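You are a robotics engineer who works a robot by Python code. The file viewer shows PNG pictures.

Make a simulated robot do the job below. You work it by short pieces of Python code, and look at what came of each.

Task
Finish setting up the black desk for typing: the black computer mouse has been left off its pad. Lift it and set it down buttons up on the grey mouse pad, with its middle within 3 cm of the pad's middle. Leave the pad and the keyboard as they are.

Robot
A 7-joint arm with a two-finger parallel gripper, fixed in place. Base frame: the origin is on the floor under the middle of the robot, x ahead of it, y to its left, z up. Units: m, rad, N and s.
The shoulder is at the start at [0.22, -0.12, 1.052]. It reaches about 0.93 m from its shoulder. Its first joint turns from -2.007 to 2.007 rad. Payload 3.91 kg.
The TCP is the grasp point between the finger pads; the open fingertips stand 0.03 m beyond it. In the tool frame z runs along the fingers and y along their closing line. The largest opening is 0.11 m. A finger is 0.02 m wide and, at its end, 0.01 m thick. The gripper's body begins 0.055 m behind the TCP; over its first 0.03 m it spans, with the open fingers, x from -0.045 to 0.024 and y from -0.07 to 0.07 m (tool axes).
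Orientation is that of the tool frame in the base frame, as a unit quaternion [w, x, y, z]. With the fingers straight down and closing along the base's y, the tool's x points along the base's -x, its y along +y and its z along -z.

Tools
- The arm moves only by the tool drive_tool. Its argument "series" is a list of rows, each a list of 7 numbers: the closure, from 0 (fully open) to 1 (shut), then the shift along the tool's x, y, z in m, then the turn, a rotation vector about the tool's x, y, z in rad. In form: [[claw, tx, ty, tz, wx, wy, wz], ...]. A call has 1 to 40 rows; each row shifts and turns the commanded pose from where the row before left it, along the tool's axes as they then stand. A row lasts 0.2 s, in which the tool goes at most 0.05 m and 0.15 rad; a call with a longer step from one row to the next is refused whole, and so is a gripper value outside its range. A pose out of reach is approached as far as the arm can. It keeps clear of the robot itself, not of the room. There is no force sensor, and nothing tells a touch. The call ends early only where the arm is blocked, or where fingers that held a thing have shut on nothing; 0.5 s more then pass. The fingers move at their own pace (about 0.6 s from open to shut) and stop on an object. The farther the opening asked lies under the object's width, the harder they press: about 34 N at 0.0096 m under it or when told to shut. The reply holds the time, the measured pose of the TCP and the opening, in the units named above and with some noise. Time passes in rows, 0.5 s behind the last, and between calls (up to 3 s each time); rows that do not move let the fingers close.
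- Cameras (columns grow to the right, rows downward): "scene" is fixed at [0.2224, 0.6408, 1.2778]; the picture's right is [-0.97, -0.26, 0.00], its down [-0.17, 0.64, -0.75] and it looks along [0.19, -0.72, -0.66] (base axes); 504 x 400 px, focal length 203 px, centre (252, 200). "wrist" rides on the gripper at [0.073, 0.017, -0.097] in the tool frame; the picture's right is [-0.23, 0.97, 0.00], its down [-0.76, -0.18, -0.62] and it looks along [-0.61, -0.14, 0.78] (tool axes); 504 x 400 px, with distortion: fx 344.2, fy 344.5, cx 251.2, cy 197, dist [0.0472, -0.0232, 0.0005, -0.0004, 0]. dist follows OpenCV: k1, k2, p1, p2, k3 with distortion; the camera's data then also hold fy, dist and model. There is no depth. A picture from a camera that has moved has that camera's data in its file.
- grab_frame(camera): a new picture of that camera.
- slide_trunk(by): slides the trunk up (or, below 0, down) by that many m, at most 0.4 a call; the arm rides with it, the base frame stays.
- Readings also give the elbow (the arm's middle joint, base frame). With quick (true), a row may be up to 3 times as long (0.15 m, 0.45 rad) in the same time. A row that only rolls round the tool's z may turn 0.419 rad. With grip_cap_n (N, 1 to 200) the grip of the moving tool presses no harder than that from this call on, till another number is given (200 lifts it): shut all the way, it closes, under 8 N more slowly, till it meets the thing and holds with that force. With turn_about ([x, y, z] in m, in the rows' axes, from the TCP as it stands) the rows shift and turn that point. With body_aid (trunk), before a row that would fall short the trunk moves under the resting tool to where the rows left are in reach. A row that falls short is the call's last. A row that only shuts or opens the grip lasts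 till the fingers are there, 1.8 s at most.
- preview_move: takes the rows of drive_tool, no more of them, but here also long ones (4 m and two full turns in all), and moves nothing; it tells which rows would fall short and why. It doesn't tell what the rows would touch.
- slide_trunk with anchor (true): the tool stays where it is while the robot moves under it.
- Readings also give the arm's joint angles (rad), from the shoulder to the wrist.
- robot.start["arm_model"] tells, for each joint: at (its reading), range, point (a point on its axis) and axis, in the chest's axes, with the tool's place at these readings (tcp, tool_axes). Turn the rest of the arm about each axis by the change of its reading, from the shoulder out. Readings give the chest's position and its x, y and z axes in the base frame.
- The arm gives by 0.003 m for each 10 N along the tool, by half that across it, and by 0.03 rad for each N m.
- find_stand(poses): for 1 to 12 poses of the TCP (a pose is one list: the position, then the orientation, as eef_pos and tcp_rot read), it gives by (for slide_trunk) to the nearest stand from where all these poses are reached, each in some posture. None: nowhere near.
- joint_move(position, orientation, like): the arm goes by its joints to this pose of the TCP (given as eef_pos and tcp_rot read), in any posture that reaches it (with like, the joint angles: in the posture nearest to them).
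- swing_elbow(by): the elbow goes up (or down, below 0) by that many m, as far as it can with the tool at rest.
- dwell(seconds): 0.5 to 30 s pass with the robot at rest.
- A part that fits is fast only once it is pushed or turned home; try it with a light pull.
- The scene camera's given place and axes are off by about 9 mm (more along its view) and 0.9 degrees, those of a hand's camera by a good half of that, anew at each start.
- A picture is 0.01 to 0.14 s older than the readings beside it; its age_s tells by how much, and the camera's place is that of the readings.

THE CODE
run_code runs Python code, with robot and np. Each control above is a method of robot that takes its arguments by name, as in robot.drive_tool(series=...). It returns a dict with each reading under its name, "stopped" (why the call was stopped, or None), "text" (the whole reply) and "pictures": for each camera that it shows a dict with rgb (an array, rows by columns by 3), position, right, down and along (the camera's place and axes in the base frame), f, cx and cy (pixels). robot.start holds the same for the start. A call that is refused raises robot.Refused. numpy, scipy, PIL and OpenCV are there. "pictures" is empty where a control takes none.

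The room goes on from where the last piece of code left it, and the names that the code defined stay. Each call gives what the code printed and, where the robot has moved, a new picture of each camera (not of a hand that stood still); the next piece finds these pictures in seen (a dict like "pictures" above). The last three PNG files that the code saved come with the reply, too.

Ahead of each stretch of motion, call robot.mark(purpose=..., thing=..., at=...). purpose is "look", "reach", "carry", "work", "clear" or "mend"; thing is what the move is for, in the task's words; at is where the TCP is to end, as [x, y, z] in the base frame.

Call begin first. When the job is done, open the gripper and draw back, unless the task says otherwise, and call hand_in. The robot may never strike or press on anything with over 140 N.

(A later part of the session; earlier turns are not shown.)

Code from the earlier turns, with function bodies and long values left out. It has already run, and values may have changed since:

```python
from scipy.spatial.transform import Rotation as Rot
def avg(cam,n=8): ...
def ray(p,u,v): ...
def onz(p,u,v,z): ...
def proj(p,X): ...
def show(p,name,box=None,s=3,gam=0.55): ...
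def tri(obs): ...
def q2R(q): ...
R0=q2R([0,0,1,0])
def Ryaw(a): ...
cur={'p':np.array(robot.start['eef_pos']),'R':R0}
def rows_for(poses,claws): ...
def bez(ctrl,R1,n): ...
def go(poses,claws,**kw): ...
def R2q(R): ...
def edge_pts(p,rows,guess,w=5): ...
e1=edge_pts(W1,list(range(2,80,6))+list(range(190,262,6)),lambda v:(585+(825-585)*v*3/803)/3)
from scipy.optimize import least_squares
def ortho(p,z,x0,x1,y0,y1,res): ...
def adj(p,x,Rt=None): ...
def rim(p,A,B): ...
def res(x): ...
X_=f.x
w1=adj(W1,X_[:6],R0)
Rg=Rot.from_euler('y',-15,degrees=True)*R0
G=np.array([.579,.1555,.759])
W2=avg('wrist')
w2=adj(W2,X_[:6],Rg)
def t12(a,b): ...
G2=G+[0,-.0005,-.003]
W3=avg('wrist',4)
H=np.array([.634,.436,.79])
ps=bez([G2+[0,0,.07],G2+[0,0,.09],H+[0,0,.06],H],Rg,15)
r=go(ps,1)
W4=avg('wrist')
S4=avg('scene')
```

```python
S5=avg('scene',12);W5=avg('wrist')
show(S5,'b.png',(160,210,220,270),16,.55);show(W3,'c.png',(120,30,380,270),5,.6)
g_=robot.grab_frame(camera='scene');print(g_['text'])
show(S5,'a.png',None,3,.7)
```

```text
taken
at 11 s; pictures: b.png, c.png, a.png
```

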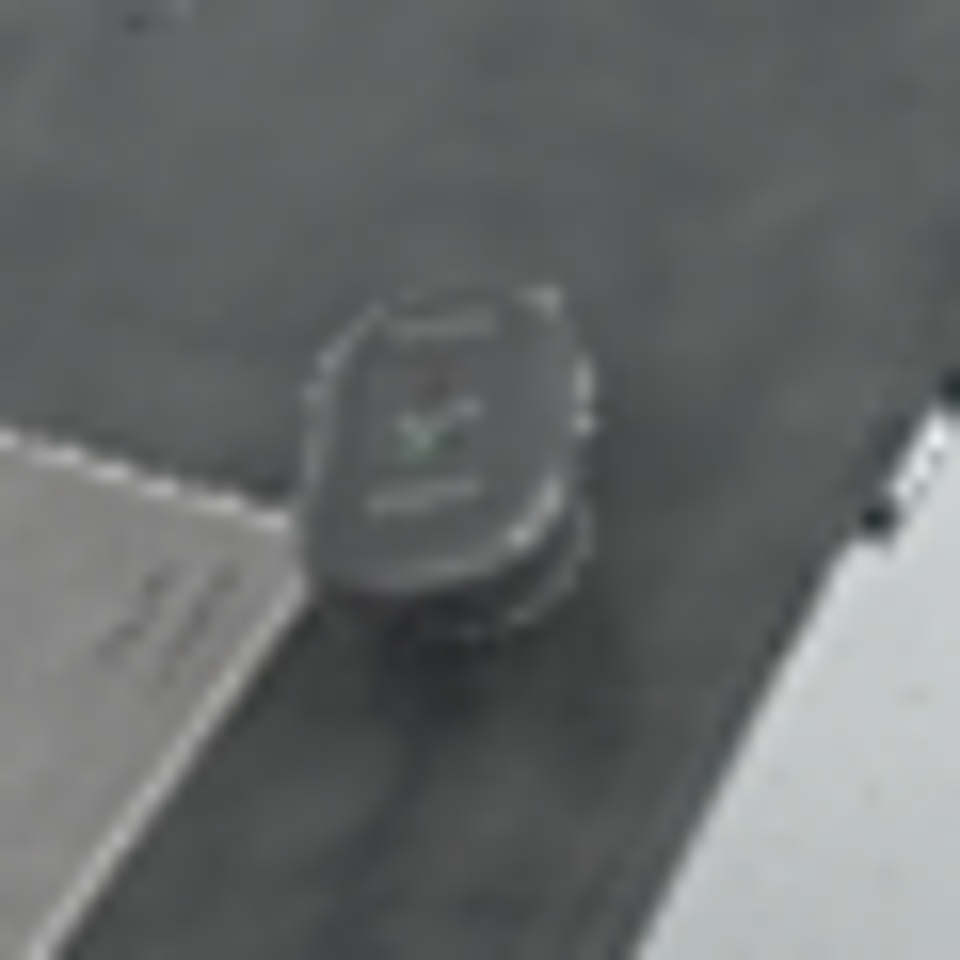

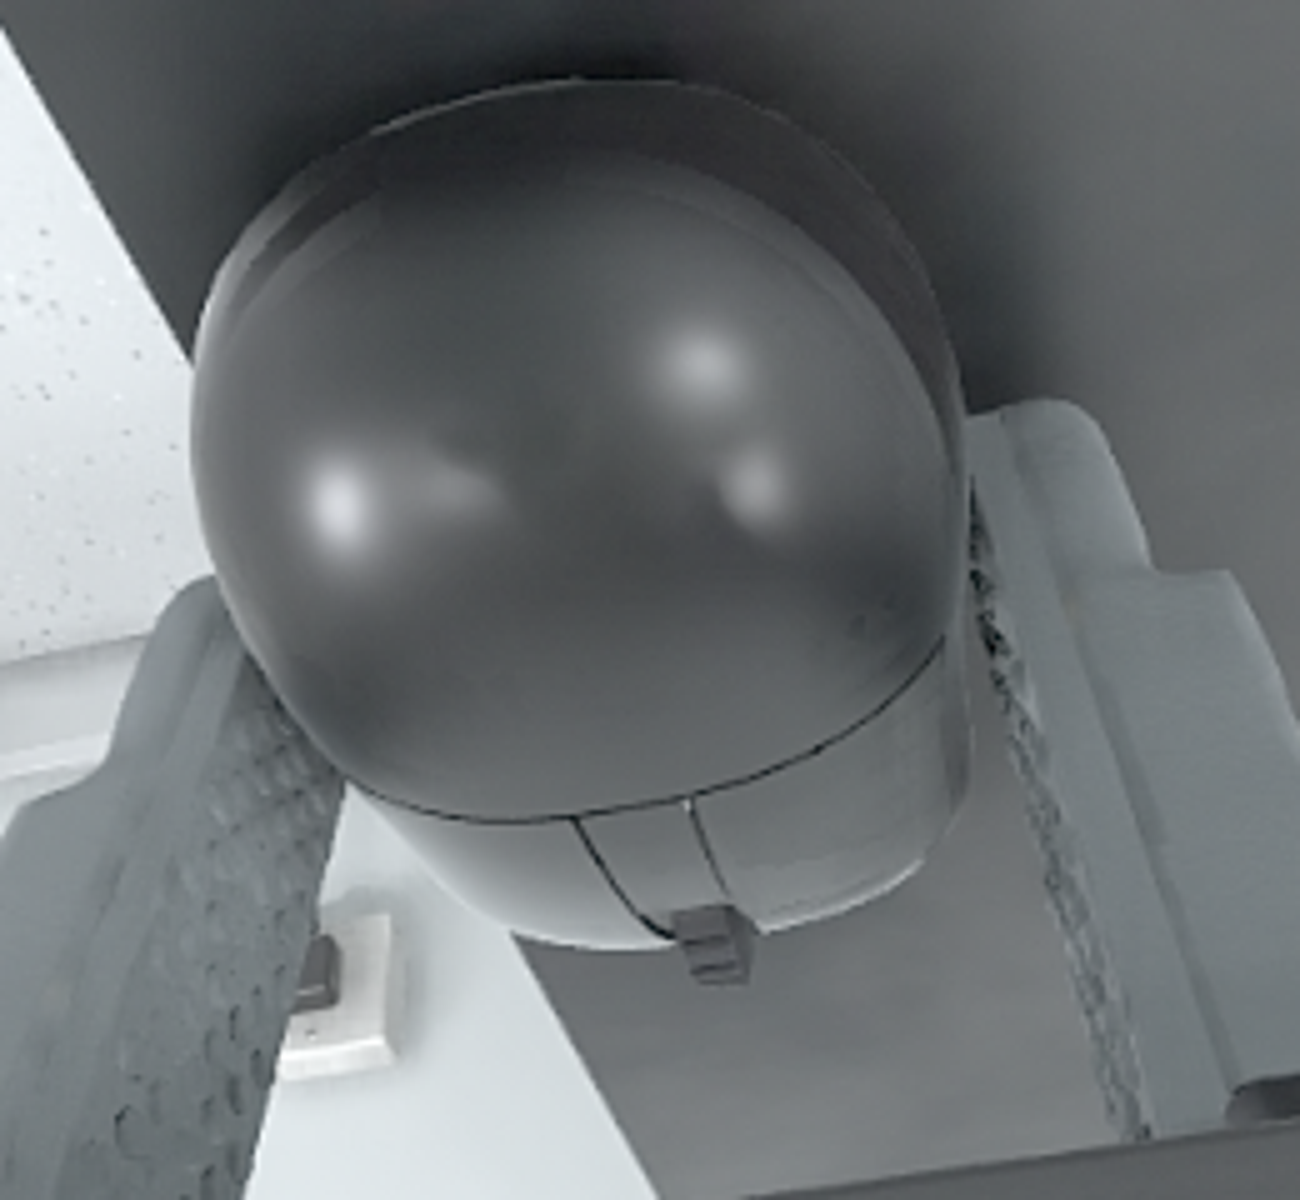

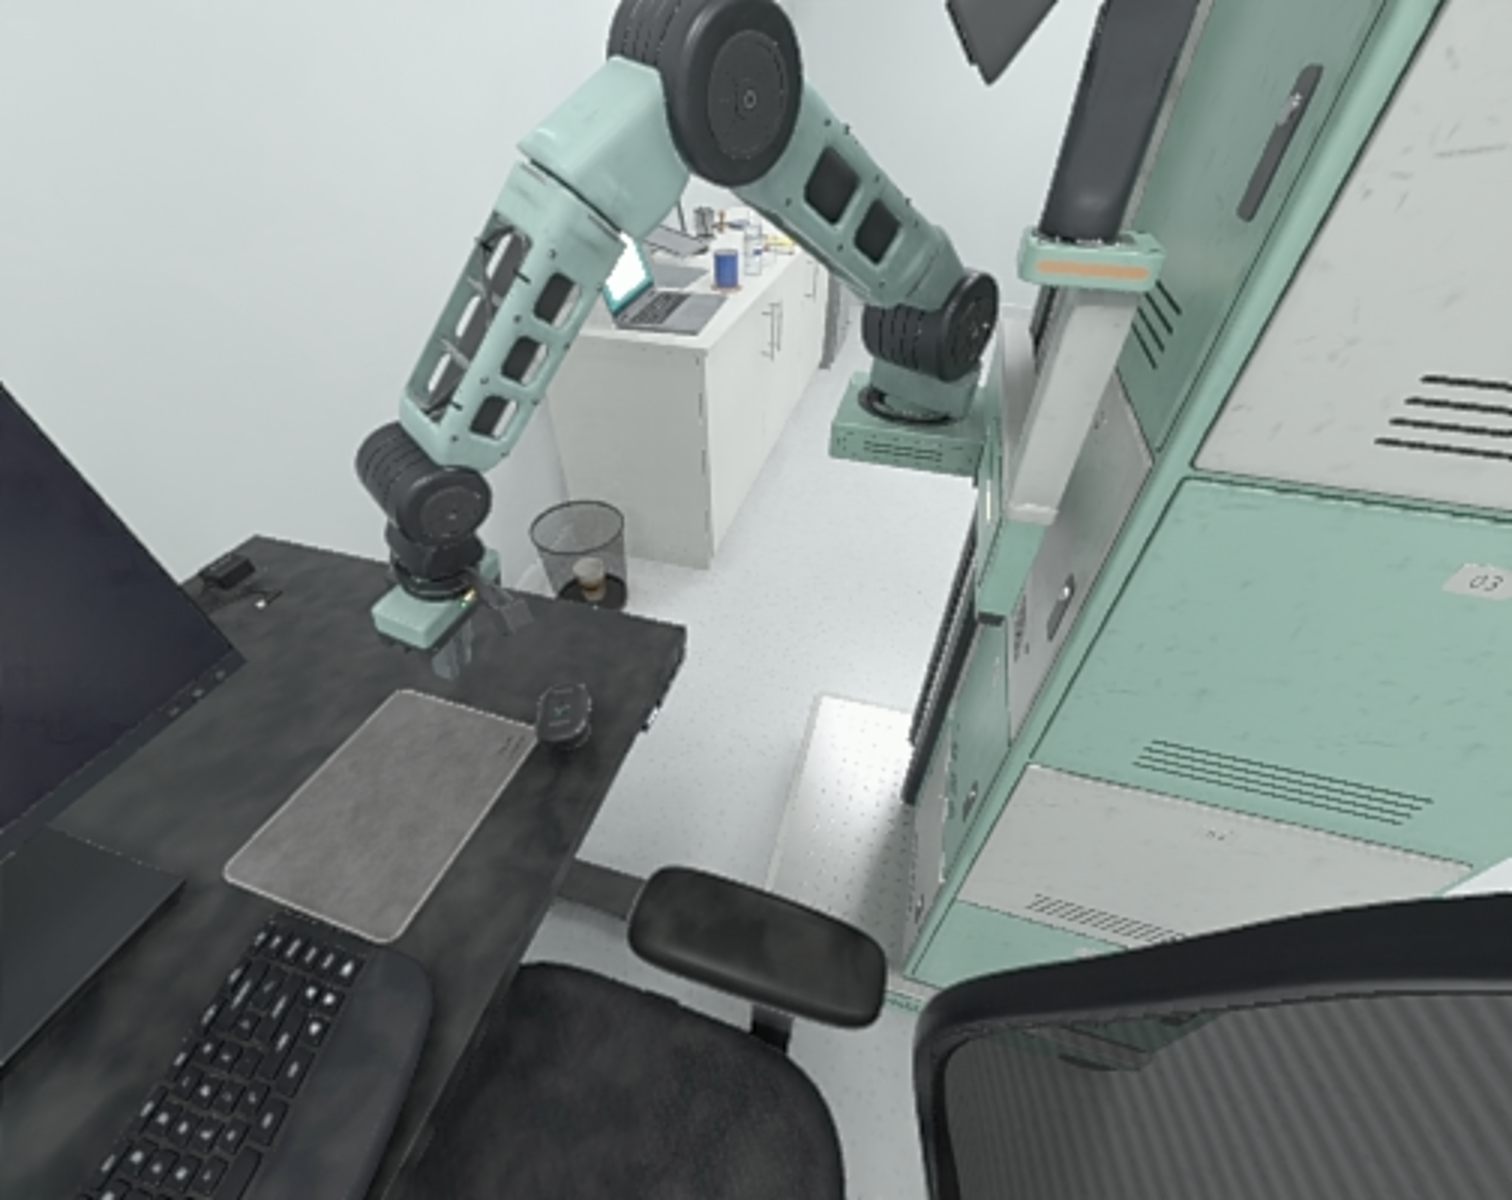

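```python
s=adj(S5,X_[6:12]);w5=adj(W5,X_[:6],Rg)
def sp(a,b,z): return onz(s,160+a/16-.5,210+b/16-.5,z).round(3)
for nm,ab in dict(f1l=(385,330),f1r=(495,322),f2l=(370,505),f2r=(480,487),sensor=(432,383),sw=(418,440),top=(470,285),bot=(390,590),l=(310,440),r=(585,420)).items(): print(nm,sp(*ab,.753))
print('front edge',[onz(s,u,v,.722).round(3) for u,v in [(226.5,209),(172.5,320),(127,399)]])
print('pad wrist',[onz(w5,u/3,v/3,.725).round(3) for u,v in [(660,1),(763,410),(900,492),(1510,390)]])
for z in [.6,.65,.7]: print('armrest',z,[onz(s,u,v,z).round(3)[:2] for u,v in [(218,290),(295,316),(290,340),(209,312)]])
for z in [.95,1.0,1.05,1.1]: print('back',z,[onz(s,u,v,z).round(3)[:2] for u,v in [(310,335),(400,312),(503,300)]])
print('kbd',[onz(s,u,v,.74).round(3) for u,v in [(92,304),(138,318)]],'monitor foot',[onz(s,u,v,.73).round(3) for u,v in [(62,293),(15,276)]])
```

```text
f1l [0.543 0.295 0.753]
f1r [0.522 0.287 0.753]
f2l [0.523 0.335 0.753]
f2r [0.505 0.325 0.753]
sensor [0.527 0.305 0.753]
sw [0.522 0.318 0.753]
top [0.532 0.279 0.753]
bot [0.51  0.351 0.753]
l [0.543 0.324 0.753]
r [0.493 0.304 0.753]
front edge [array([0.457, 0.134, 0.722]), array([0.444, 0.534, 0.722]), array([0.452, 0.68 , 0.722])]
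pad wrist [array([0.597, 0.329, 0.725]), array([0.691, 0.326, 0.725]), array([0.729, 0.355, 0.725]), array([0.734, 0.503, 0.725])]
armrest 0.6 [array([0.399, 0.387]), array([0.143, 0.396]), array([0.149, 0.462]), array([0.399, 0.458])]
armrest 0.65 [array([0.385, 0.407]), array([0.148, 0.415]), array([0.154, 0.476]), array([0.385, 0.472])]
armrest 0.7 [array([0.372, 0.426]), array([0.153, 0.433]), array([0.158, 0.49 ]), array([0.372, 0.486])]
back 0.95 [array([0.157, 0.545]), array([0.029, 0.477]), array([-0.132,  0.413])]
back 1.0 [array([0.166, 0.561]), array([0.058, 0.504]), array([-0.079,  0.449])]
back 1.05 [array([0.175, 0.576]), array([0.086, 0.53 ]), array([-0.026,  0.485])]
back 1.1 [array([0.184, 0.592]), array([0.115, 0.556]), array([0.028, 0.521])]
kbd [array([0.649, 0.561, 0.74 ]), array([0.518, 0.556, 0.74 ])] monitor foot [array([0.755, 0.559, 0.73 ]), array([0.924, 0.558, 0.73 ])]
at 11 s; pictures: none, as the robot has not moved
```

```python
def RR(yaw,pitch): return Rot.from_euler('z',yaw,degrees=True)*Rot.from_euler('y',-pitch,degrees=True)*R0
cur['p']=np.array(r['eef_pos']);cur['R']=q2R(r['tcp_rot'])
A=np.array([.462,.30,.83])
ps=bez([[.53,.315,.845],A],RR(28,10),8)
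print(robot.preview_move(series=rows_for(ps+[(np.array([.49,.38,.82]),RR(115,-60)),(np.array([.515,.325,.755]),RR(115,-65)),(np.array([.52,.33,.82]),RR(115,-55)),(np.array([.58,.38,.82]),RR(60,0)),(np.array([.63,.437,.78]),RR(0,55))],[0]*13))['text'])
robot.mark(purpose="mend",thing="black computer mouse",at=A.tolist())
r=go(ps,.1)
W6=avg('wrist');S6=avg('scene');R6=q2R(r['tcp_rot'])
show(W6,'c.png',None,3,0.7)
```

```text
every row is in reach
time_s: 13.1
eef_pos: [0.4614, 0.3007, 0.8308]
tcp_rot: [0.086, -0.241, 0.966, 0.023]
grip_width: 0.0988
joint angles: [-1.108, 0.691, -0.023, 2.0, -0.283, 0.312, 0.866]
elbow: [0.3391, 0.1274, 1.3223]
joints allow a turn about the tool's z of: [1.745, -4.712]
trunk travel left (down, up): [-0.627, 0.363]
chest position: [0.221, 0.0003, 1.0524]
chest axes: [[1.0, 0.0, -0.0007], [0.0, 1.0, -0.0001], [0.0007, 0.0001, 1.0]]
at 13 s; pictures: scene, wrist, c.png
```

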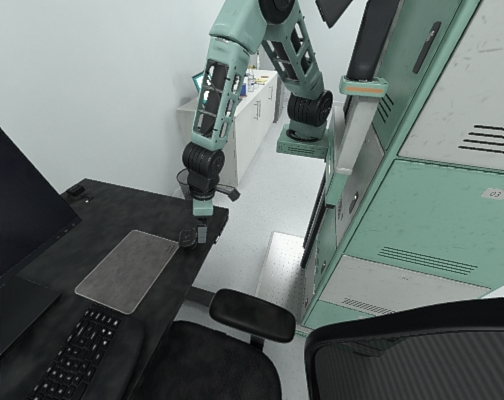

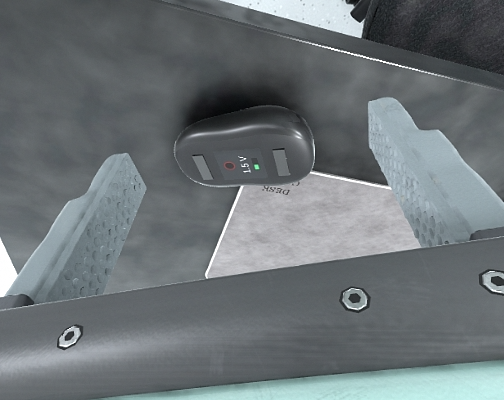

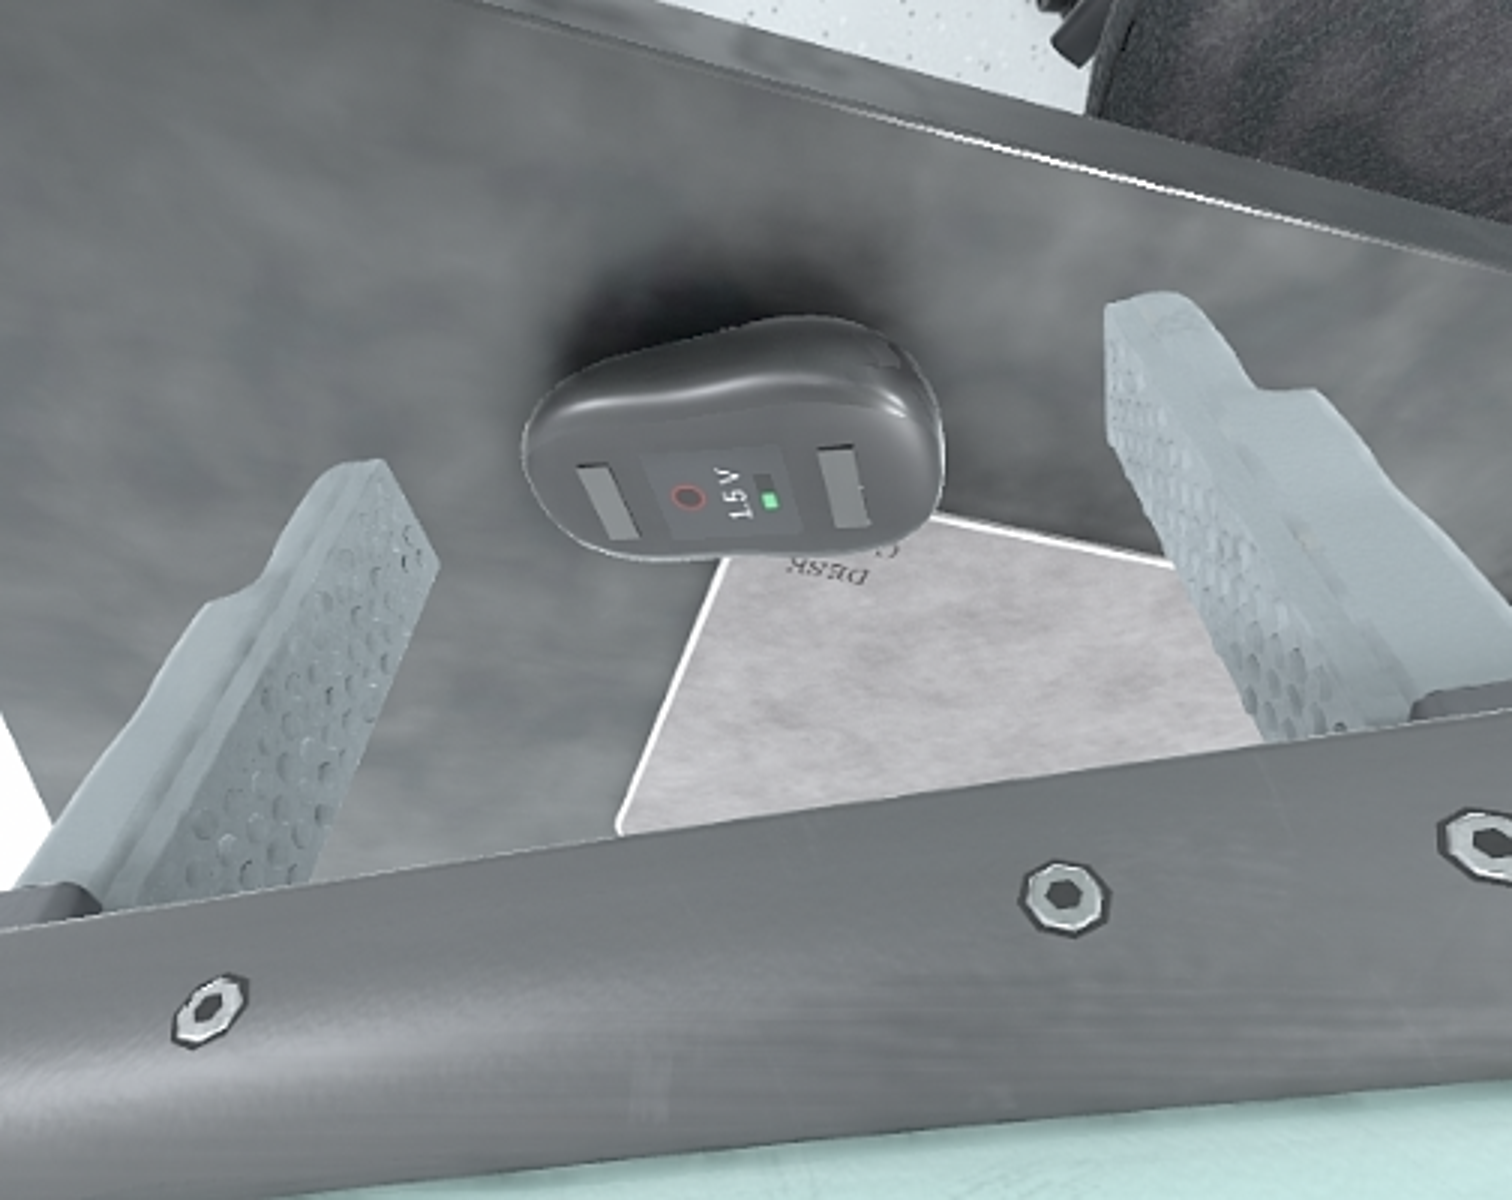

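```python
w6=adj(W6,X_[:6],R6);s=adj(S6,X_[6:12])
show(W6,'c.png',(165,95,325,195),9,0.6);show(S6,'b.png',(160,210,220,270),16,.55)
for nm,a,b in [('f1',(608,503),(440,326)),('f2',(844,487),(425,496)),('sensor',(688,498),(432,383)),('sw',(770,500),(418,440))]:
    print(nm,*tri([(w6,a[0]/3-.33,a[1]/3-.33),(s,160+b[0]/16-.5,210+b[1]/16-.5)]))
print('pad',[onz(w6,u/3-.33,v/3-.33,.724).round(3) for u,v in [(935,515),(1170,567),(724,560),(620,822)]])
print('edge',[onz(w6,u/3-.33,v/3-.33,.722).round(3) for u,v in [(500,5),(1000,148),(1500,272),(670,0),(1090,114),(1500,227)]])
```

```text
f1 [0.53127297 0.2915068  0.7519203 ] [array([-1.4,  2.7]), array([0.3, 0.5])]
f2 [0.50725708 0.33610983 0.76139911] [array([-1.3,  2.9]), array([0.4, 0.4])]
sensor [0.5233297  0.30730353 0.75506248] [array([-1.4,  3. ]), array([0.4, 0.5])]
sw [0.51652013 0.32319768 0.7589553 ] [array([-1.4,  3.1]), array([0.5, 0.5])]
pad [array([0.541, 0.377, 0.724]), array([0.545, 0.448, 0.724]), array([0.569, 0.328, 0.724]), array([0.713, 0.324, 0.724])]
edge [array([0.448, 0.26 , 0.722]), array([0.45 , 0.352, 0.722]), array([0.449, 0.467, 0.722]), array([0.44 , 0.287, 0.722]), array([0.44 , 0.366, 0.722]), array([0.441, 0.459, 0.722])]
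at 13 s; pictures: c.png, b.png
```

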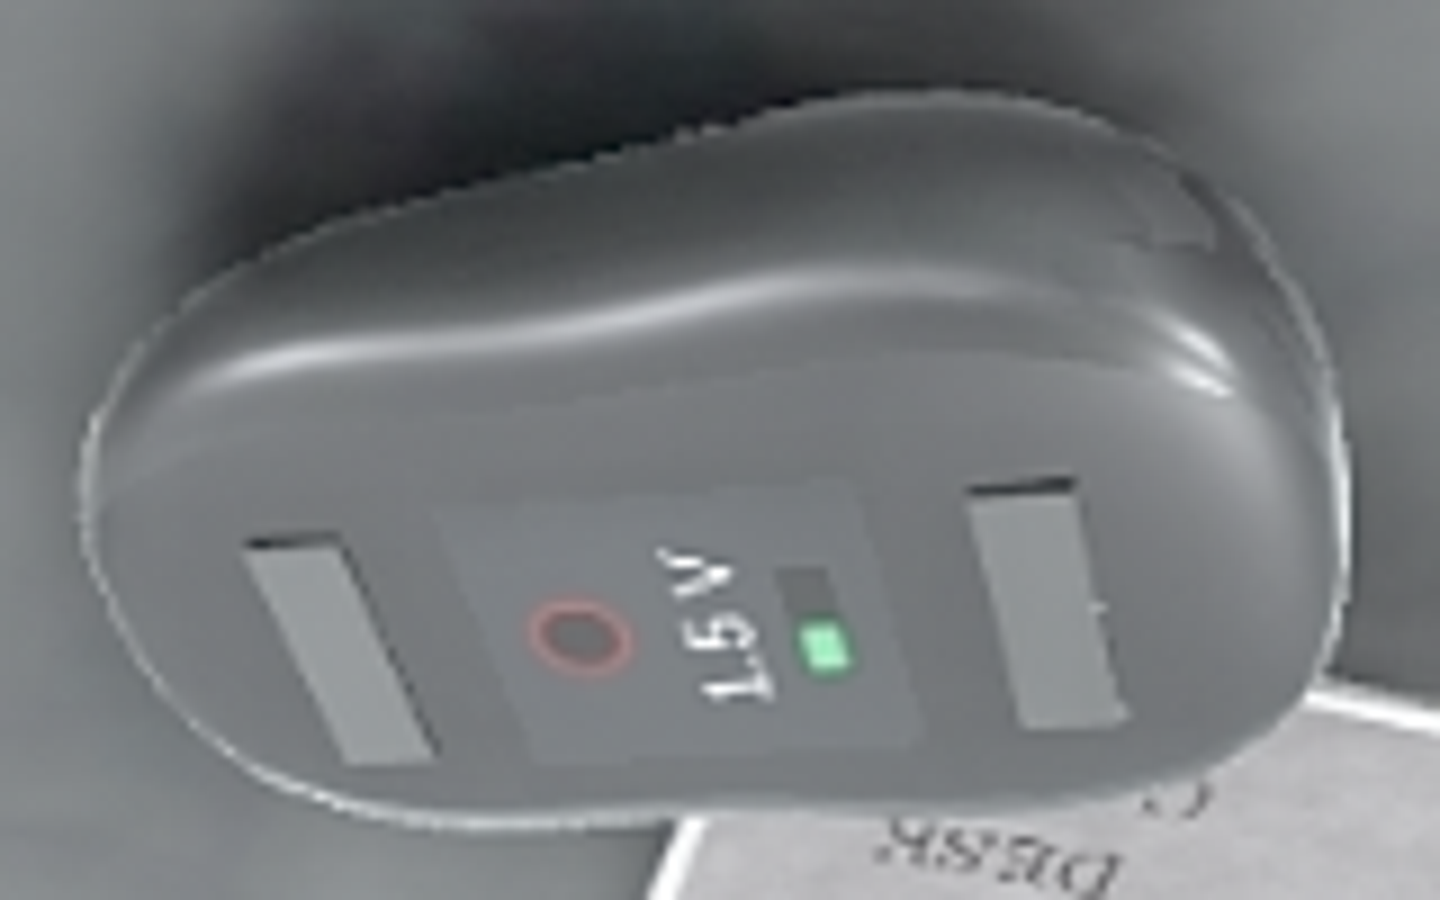

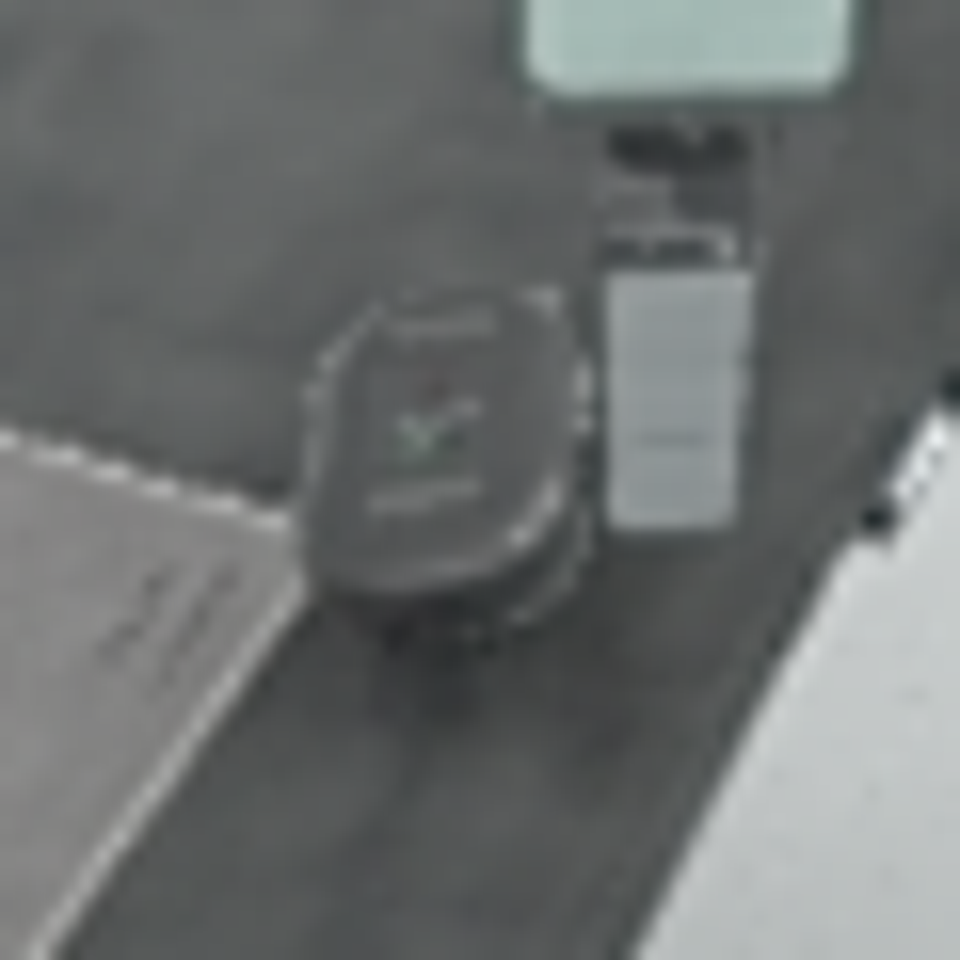

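```python
fc=np.array([(247,549),(340,543),(437,759),(344,765),(967,498),(1073,491),(1128,720),(1024,727)])/9+[165-.5,95-.5]
def feet(a,b,w): # mouse frame: x nose, z buttons, y left ; near-camera side first
    return np.array([[a,w,0],[b,w,0],[b,-w,0],[a,-w,0],[-b,w,0],[-a,w,0],[-a,-w,0],[-b,-w,0]])
def Rm(y,p,r_): return Rot.from_euler('ZYX',[y,p,180+r_],degrees=True)
def res2(x):
    R=Rm(*x[3:6]);F=x[:3]+R.apply(feet(*x[6:9]));o=list((proj(w6,F)-fc).ravel()/.3)
    o+=list((proj(s,[F[:4].mean(0),F[4:].mean(0)])-(np.array([(440,326),(425,496)])/16+[159.5,209.5])).ravel()/.7);return o
f=least_squares(res2,[.519,.314,.757,-62,10,0,.029,.022,.011],x_scale=[.01]*3+[5]*3+[.01]*3);print(f.x.round(4),f.cost,np.sqrt(np.diag(np.linalg.inv(f.jac.T@f.jac))).round(4))
Mp,MR=f.x[:3],Rm(*f.x[3:6]);FT=feet(*f.x[6:9])
# silhouettes
sil6=np.array([(80,490),(100,400),(170,320),(270,250),(400,203),(550,165),(700,135),(830,103),(950,90),(1080,115),(1180,165),(1260,230),(1320,350),(1350,500),(1342,620),(1305,700),(1220,770),(1100,805),(950,812),(800,812),(650,820),(500,829),(380,818),(260,780),(160,690),(100,580)])/9+[164.5,94.5]
sil1=np.array([(520,120),(620,140),(720,220),(785,340),(808,480),(812,620),(828,780),(825,880),(780,965),(690,1022),(500,1055),(400,1030),(325,965),(280,840),(235,715),(175,580),(150,440),(175,300),(250,205),(380,143)])/8+[204.5,44.5]
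sil2=np.array([(700,122),(790,135),(865,195),(908,280),(920,380),(922,460),(927,520),(915,575),(870,612),(720,641),(660,635),(610,597),(560,545),(500,465),(463,350),(470,250),(520,185),(600,140)])/3-.33
from scipy.interpolate import PchipInterpolator
tt=np.sin(np.linspace(-np.pi/2,np.pi/2,41));th=np.linspace(0,2*np.pi,48,endpoint=False)
def shape(q):
    L=q[0];kn=[-1,-.7,-.35,0,.35,.7,1];env=(1-np.abs(tt)**2.6)**(1/2.6)
    w=PchipInterpolator(kn,q[1:8])(tt)*env;h=PchipInterpolator([-1,-.4,.2,1],q[8:12])(tt);z0,n=q[12],q[13]
    c,sn=np.cos(th),np.sin(th);e=np.where(sn>0,2/n,2/q[14])
    Y=w[:,None]*np.sign(c)*np.abs(c)**e;Z=z0+np.where(sn>0,((h-z0)*env)[:,None],-((z0-.001)*env**.5)[:,None])*np.abs(sn)**e
    return np.stack([np.broadcast_to(L*tt[:,None],Y.shape),Y,Z],-1).reshape(-1,3),w
def silres(p,X,S):
    U=proj(p,X);c=S.mean(0);U=(U-c).reshape(41,48,2);o=[]
    A_=np.concatenate([U.reshape(-1,2),U[:-1].reshape(-1,2)]);B_=np.concatenate([np.roll(U,1,1).reshape(-1,2),U[1:].reshape(-1,2)])
    for v in S-c:
        d=v/np.linalg.norm(v);n=np.array([-d[1],d[0]]);a,b=A_@n,B_@n;m=a*b<0;t=a[m]/(a[m]-b[m]);o.append(((A_[m]@d)*(1-t)+(B_[m]@d)*t).max()-np.linalg.norm(v))
    return o
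q0=np.array([.046]+[.028]*7+[.033,.035,.032,.022,.009,2.5,3.5,.585,.155,0])
def res3(q):
    X,_=shape(q);Xu=Rot.from_euler('z',q[17]).apply(X)+[q[15],q[16],.7215]
    return np.r_[silres(w6,Mp+MR.apply(X),sil6),silres(w1,Xu,sil1),silres(w2,Xu,sil2),np.diff(q[1:8],2)/.004,(q[8:12]-q0[8:12])/.004,(q[13:15]-q0[13:15])/1]
f3=least_squares(res3,q0,x_scale=[.01]*13+[1,1,.01,.01,.1],diff_step=None);print(f3.x.round(4),f3.cost)
XM,wprof=shape(f3.x);print(np.c_[tt*f3.x[0],wprof][8:33].round(4).tolist())
```

```text
[ 5.18100e-01  3.14400e-01  7.55600e-01 -6.06960e+01  1.18642e+01
  3.14620e+00  2.94000e-02  2.22000e-02  1.04000e-02] 5.132716238060902 [1.5000e-03 4.0000e-04 1.6000e-03 8.8770e-01 9.1020e-01 2.0073e+00
 4.0000e-04 3.0000e-04 3.0000e-04]
[4.5000e-02 3.1300e-02 2.9800e-02 2.7900e-02 2.5800e-02 2.6400e-02
 2.8800e-02 3.3500e-02 3.2500e-02 3.6900e-02 3.0800e-02 1.5900e-02
 9.2000e-03 2.7355e+00 2.1478e+00 5.8590e-01 1.5490e-01 2.0000e-03] 27.893423710343356
[[-0.0364, 0.0218], [-0.0342, 0.0232], [-0.0318, 0.0244], [-0.0292, 0.0254], [-0.0264, 0.0261], [-0.0235, 0.0267], [-0.0204, 0.027], [-0.0172, 0.0272], [-0.0139, 0.0271], [-0.0105, 0.0268], [-0.007, 0.0264], [-0.0035, 0.026], [0.0, 0.0258], [0.0035, 0.0258], [0.007, 0.0258], [0.0105, 0.0259], [0.0139, 0.0258], [0.0172, 0.0256], [0.0204, 0.0255], [0.0235, 0.0252], [0.0264, 0.0249], [0.0292, 0.0244], [0.0318, 0.0237], [0.0342, 0.0228], [0.0364, 0.0217]]
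at 13 s; pictures: none, as the robot has not moved
```

```python
Pm=np.array([-.017,0,.009]);Pw=Mp+MR.apply(Pm);Rp=RR(119,-67);Gp=Pw-Rp.apply([0,0,.006]);print(Pw,Gp)
hand={'tips':[[a,b,.03] for a in(-.01,.01) for b in(-.06,.06)],'body':[[a,b,c] for a in(-.045,.024) for b in(-.07,.07) for c in(-.055,-.085)],
      'back':[[a,b,-.1] for a in(-.055,.035) for b in(-.075,.075)],'cam':[[.088,.002,-.088],[.088,.034,-.088],[.105,.006,-.11],[.105,.04,-.11]]}
def clear(ps):
    for k,v in hand.items(): print(k,round(min((p+R.apply(v))[:,2].min() for p,R in ps)-.722,4),end=' ')
    rw=np.array(rows_for(ps,[0]*len(ps)));print('steps',np.linalg.norm(rw[:,1:4],axis=1).max().round(3),np.linalg.norm(rw[:,4:],axis=1).max().round(3))
u=np.array([np.cos(np.radians(119)),np.sin(np.radians(119)),0])
Pre=Gp+.03*u+[0,0,.052]
ps=bez([[.475,.34,.835],Pre],RR(119,-62),21);clear(ps);clear([(Gp,Rp)])
print(robot.preview_move(series=rows_for(ps+[(Gp,Rp)],[.1]*22))['text'])
print(robot.find_stand(poses=[Pre.tolist()+R2q(RR(119,-62)),Gp.tolist()+R2q(Rp),[.63,.437,.78]+R2q(RR(0,52)),[.62,.437,.752]+R2q(RR(0,52))])['text'])
```

```text
[0.50944498 0.33076573 0.75031921] [0.50676736 0.33559628 0.7526636 ]
tips 0.056 body 0.0688 back 0.081 cam 0.1799 steps 0.005 0.138
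tips 0.0097 body 0.0107 back 0.0191 cam 0.1461 steps 0.096 1.98
every row is in reach
by: -0.2
at 13 s; pictures: scene, wrist
```

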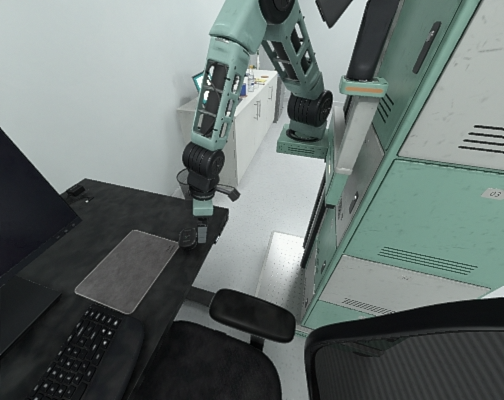

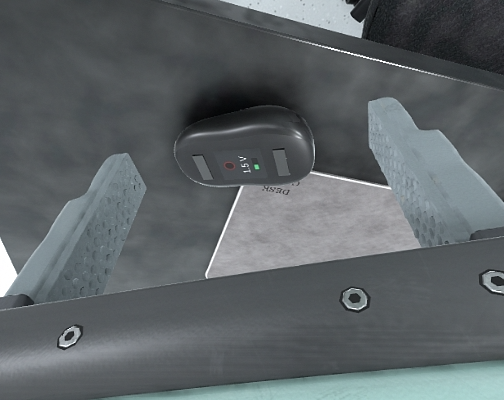

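```python
full=ps[2::3]+[(Gp,Rp),(Gp+[0,0,.03],Rp)]
for t in np.linspace(0,1,9)[1:]:
    full.append((Gp*(1-t)+np.array([.63,.437,.753])*t+[0,0,.055],RR(119*(1-t),-67+119*t)))
full+=[(np.array([.63,.437,.78]),RR(0,52)),(np.array([.62,.437,.752]),RR(0,52)),(np.array([.56,.42,.85]),RR(0,30))]
print(robot.preview_move(series=rows_for(full,[.1]*len(full)))['text'])
for p_,R_ in [full[6],full[7],full[-3],full[-2]]: print(robot.find_stand(poses=[p_.tolist()+R2q(R_)])['text'],np.linalg.norm(p_-R_.apply([0,0,.205])-[.22,-.12,1.052]))
am=robot.start['arm_model'];pt=np.array(am['point']);print(np.linalg.norm(pt[3]-pt[1])+np.linalg.norm(pt[5]-pt[3]))
```

```text
every row is in reach
by: -0.1 0.6831136689909473
by: -0.2 0.6865812761782655
by: -0.1 0.6270843839471627
by: -0.1 0.6303283865918158
0.7240070342156284
at 13 s; pictures: scene, wrist
```

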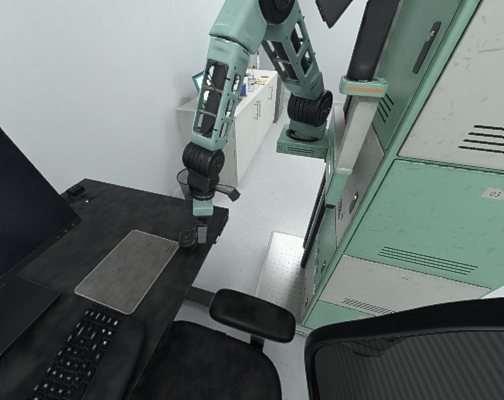

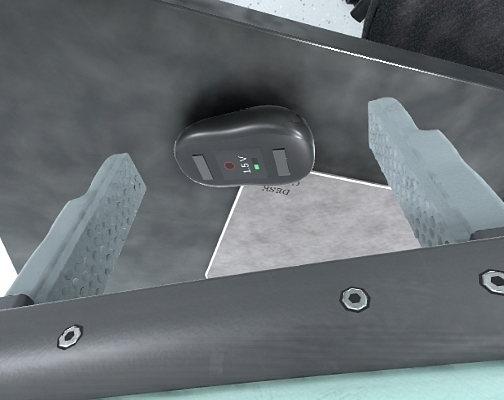

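```python
robot.mark(purpose="mend",thing="black computer mouse",at=Gp.tolist())
r=go(ps,.1)
W7=avg('wrist');S7=avg('scene');R7=q2R(r['tcp_rot']);w7=adj(W7,X_[:6],R7)
show(W7,'c.png',None,3,0.7);print((proj(w7,Mp+MR.apply(FT))*3+1).round())
```

```text
time_s: 17.5
eef_pos: [0.4933, 0.3629, 0.8036]
tcp_rot: [0.26, 0.74, -0.434, 0.444]
grip_width: 0.0988
joint angles: [-1.244, 1.377, 0.112, 0.89, -0.782, 1.784, -0.548]
elbow: [0.3374, 0.246, 1.0878]
joints allow a turn about the tool's z of: [4.189, -2.618]
trunk travel left (down, up): [-0.627, 0.363]
chest position: [0.221, 0.0007, 1.0524]
chest axes: [[1.0, 0.0, -0.0007], [0.0, 1.0, -0.0005], [0.0007, 0.0005, 1.0]]
[[815. 296.]
 [819. 320.]
 [714. 339.]
 [712. 315.]
 [844. 494.]
 [849. 527.]
 [726. 546.]
 [724. 513.]]
at 18 s; pictures: scene, wrist, c.png
```

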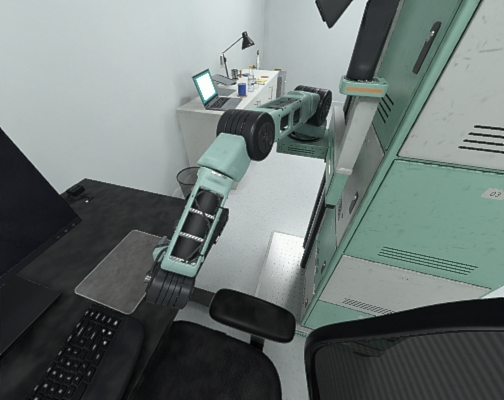

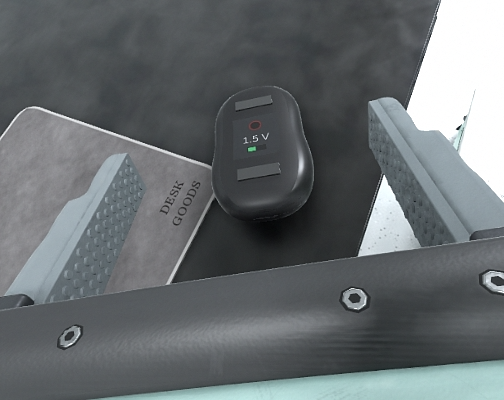

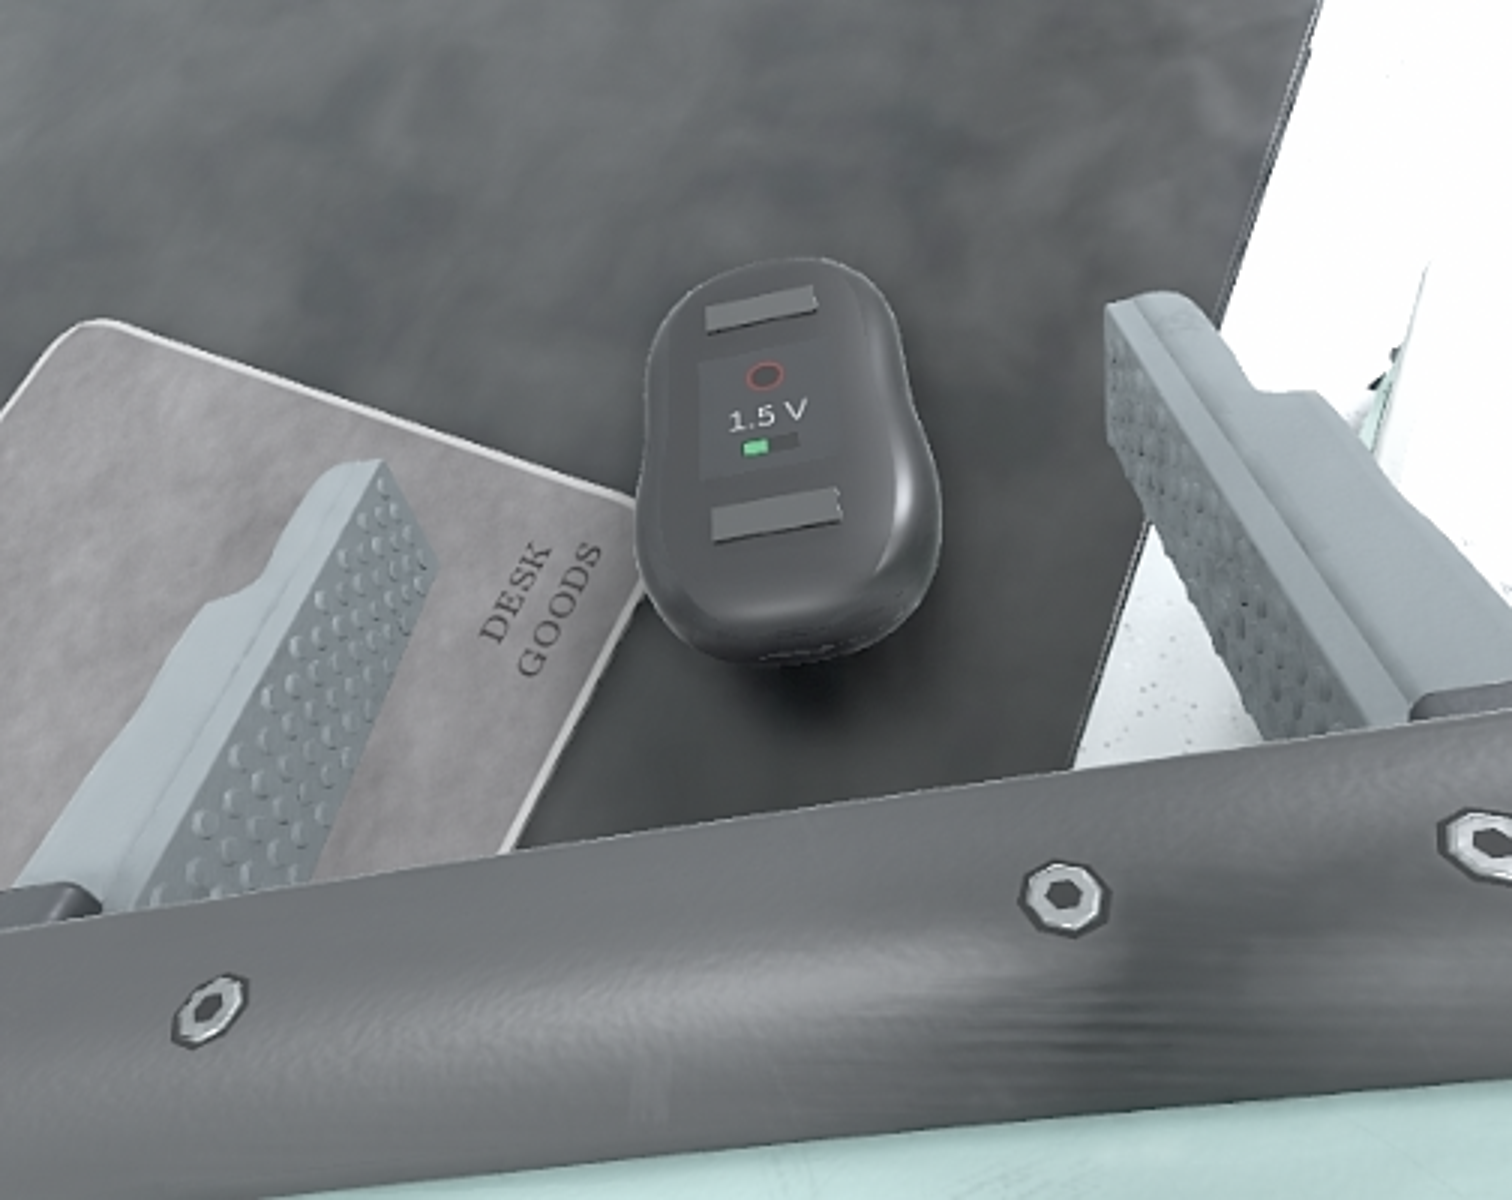

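```python
fc7=np.array([(812,286),(817,309),(708,333),(706,309),(837,488),(843,521),(714,542),(711,510)])/3-.33
def res2(x):
    R=Rm(*x[3:6]);F=x[:3]+R.apply(feet(*x[6:9]));return np.r_[(proj(w6,F)-fc).ravel()/.3,(proj(w7,F+x[9:12])-fc7).ravel()/.3,x[9:12]/.0015]
f=least_squares(res2,np.r_[f.x[:9],0,0,0],x_scale=[.01]*3+[5]*3+[.01]*6);print(f.x.round(4).tolist(),f.cost)
Mp,MR=f.x[:3]+f.x[9:12],Rm(*f.x[3:6]);FT=feet(*f.x[6:9])
yw=f.x[3]+180
Pw=Mp+MR.apply(Pm);Rp=RR(yw,-66);Gp=Pw-Rp.apply([0,0,.005]);print(Pw,Gp,yw)
ps=bez([Gp+.006*u+[0,0,.02],Gp],Rp,7);clear(ps)
print(robot.preview_move(series=rows_for(ps,[.2]*7))['text'])
```

```text
[0.5185, 0.3146, 0.7551, -61.7933, 10.7767, 0.1753, 0.0292, 0.0222, 0.0109, 0.0008, -0.0005, 0.0016] 11.986690985347145
[0.5106736  0.33032385 0.75104004] [0.50851465 0.33434915 0.75307372] 118.20674326210262
tips 0.0097 body 0.0123 back 0.0215 cam 0.1473 steps 0.013 0.015
every row is in reach
at 18 s; pictures: scene, wrist
```

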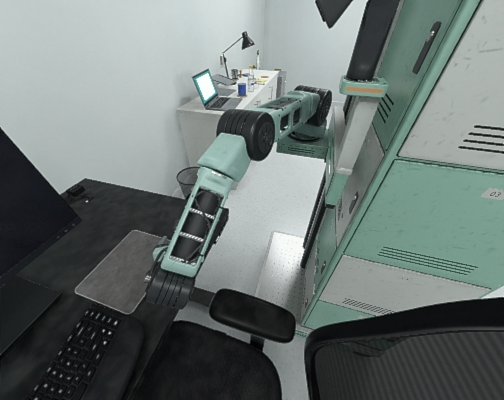

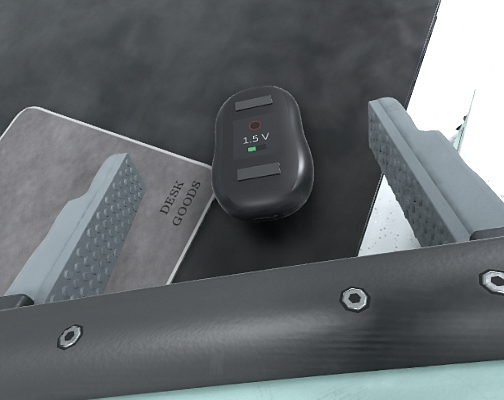

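```python
robot.mark(purpose="mend",thing="black computer mouse",at=Gp.tolist())
r=go(ps,.25)
W8=avg('wrist',4)
if r['stopped'] is None and np.linalg.norm(np.array(r['eef_pos'])-Gp)<.004:
    r=go([ps[-1]],[1],grip_cap_n=28)
W9=avg('wrist');R9=q2R(r['tcp_rot']);T9=np.array(r['eef_pos'])
show(W8,'b.png',None,2,0.7);show(W9,'c.png',None,3,0.7)
```

```text
time_s: 19.2
eef_pos: [0.5092, 0.3348, 0.7524]
tcp_rot: [0.279, 0.722, -0.431, 0.465]
grip_width: 0.0841
joint angles: [-1.227, 1.478, 0.077, 0.876, -0.796, 1.754, -0.518]
elbow: [0.3463, 0.2425, 1.0472]
joints allow a turn about the tool's z of: [4.189, -2.618]
trunk travel left (down, up): [-0.627, 0.363]
chest position: [0.2211, 0.0007, 1.0523]
chest axes: [[1.0, 0.0, -0.0007], [0.0, 1.0, -0.0004], [0.0007, 0.0004, 1.0]]
time_s: 21.0
eef_pos: [0.5093, 0.3349, 0.7528]
tcp_rot: [0.279, 0.722, -0.43, 0.464]
grip_width: 0.0558
joint angles: [-1.227, 1.478, 0.077, 0.876, -0.796, 1.756, -0.522]
elbow: [0.3463, 0.2425, 1.0472]
joints allow a turn about the tool's z of: [4.189, -2.618]
trunk travel left (down, up): [-0.627, 0.363]
chest position: [0.221, 0.0007, 1.0523]
chest axes: [[1.0, 0.0, -0.0007], [0.0, 1.0, -0.0004], [0.0007, 0.0004, 1.0]]
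at 21 s; pictures: scene, wrist, b.png, c.png
```

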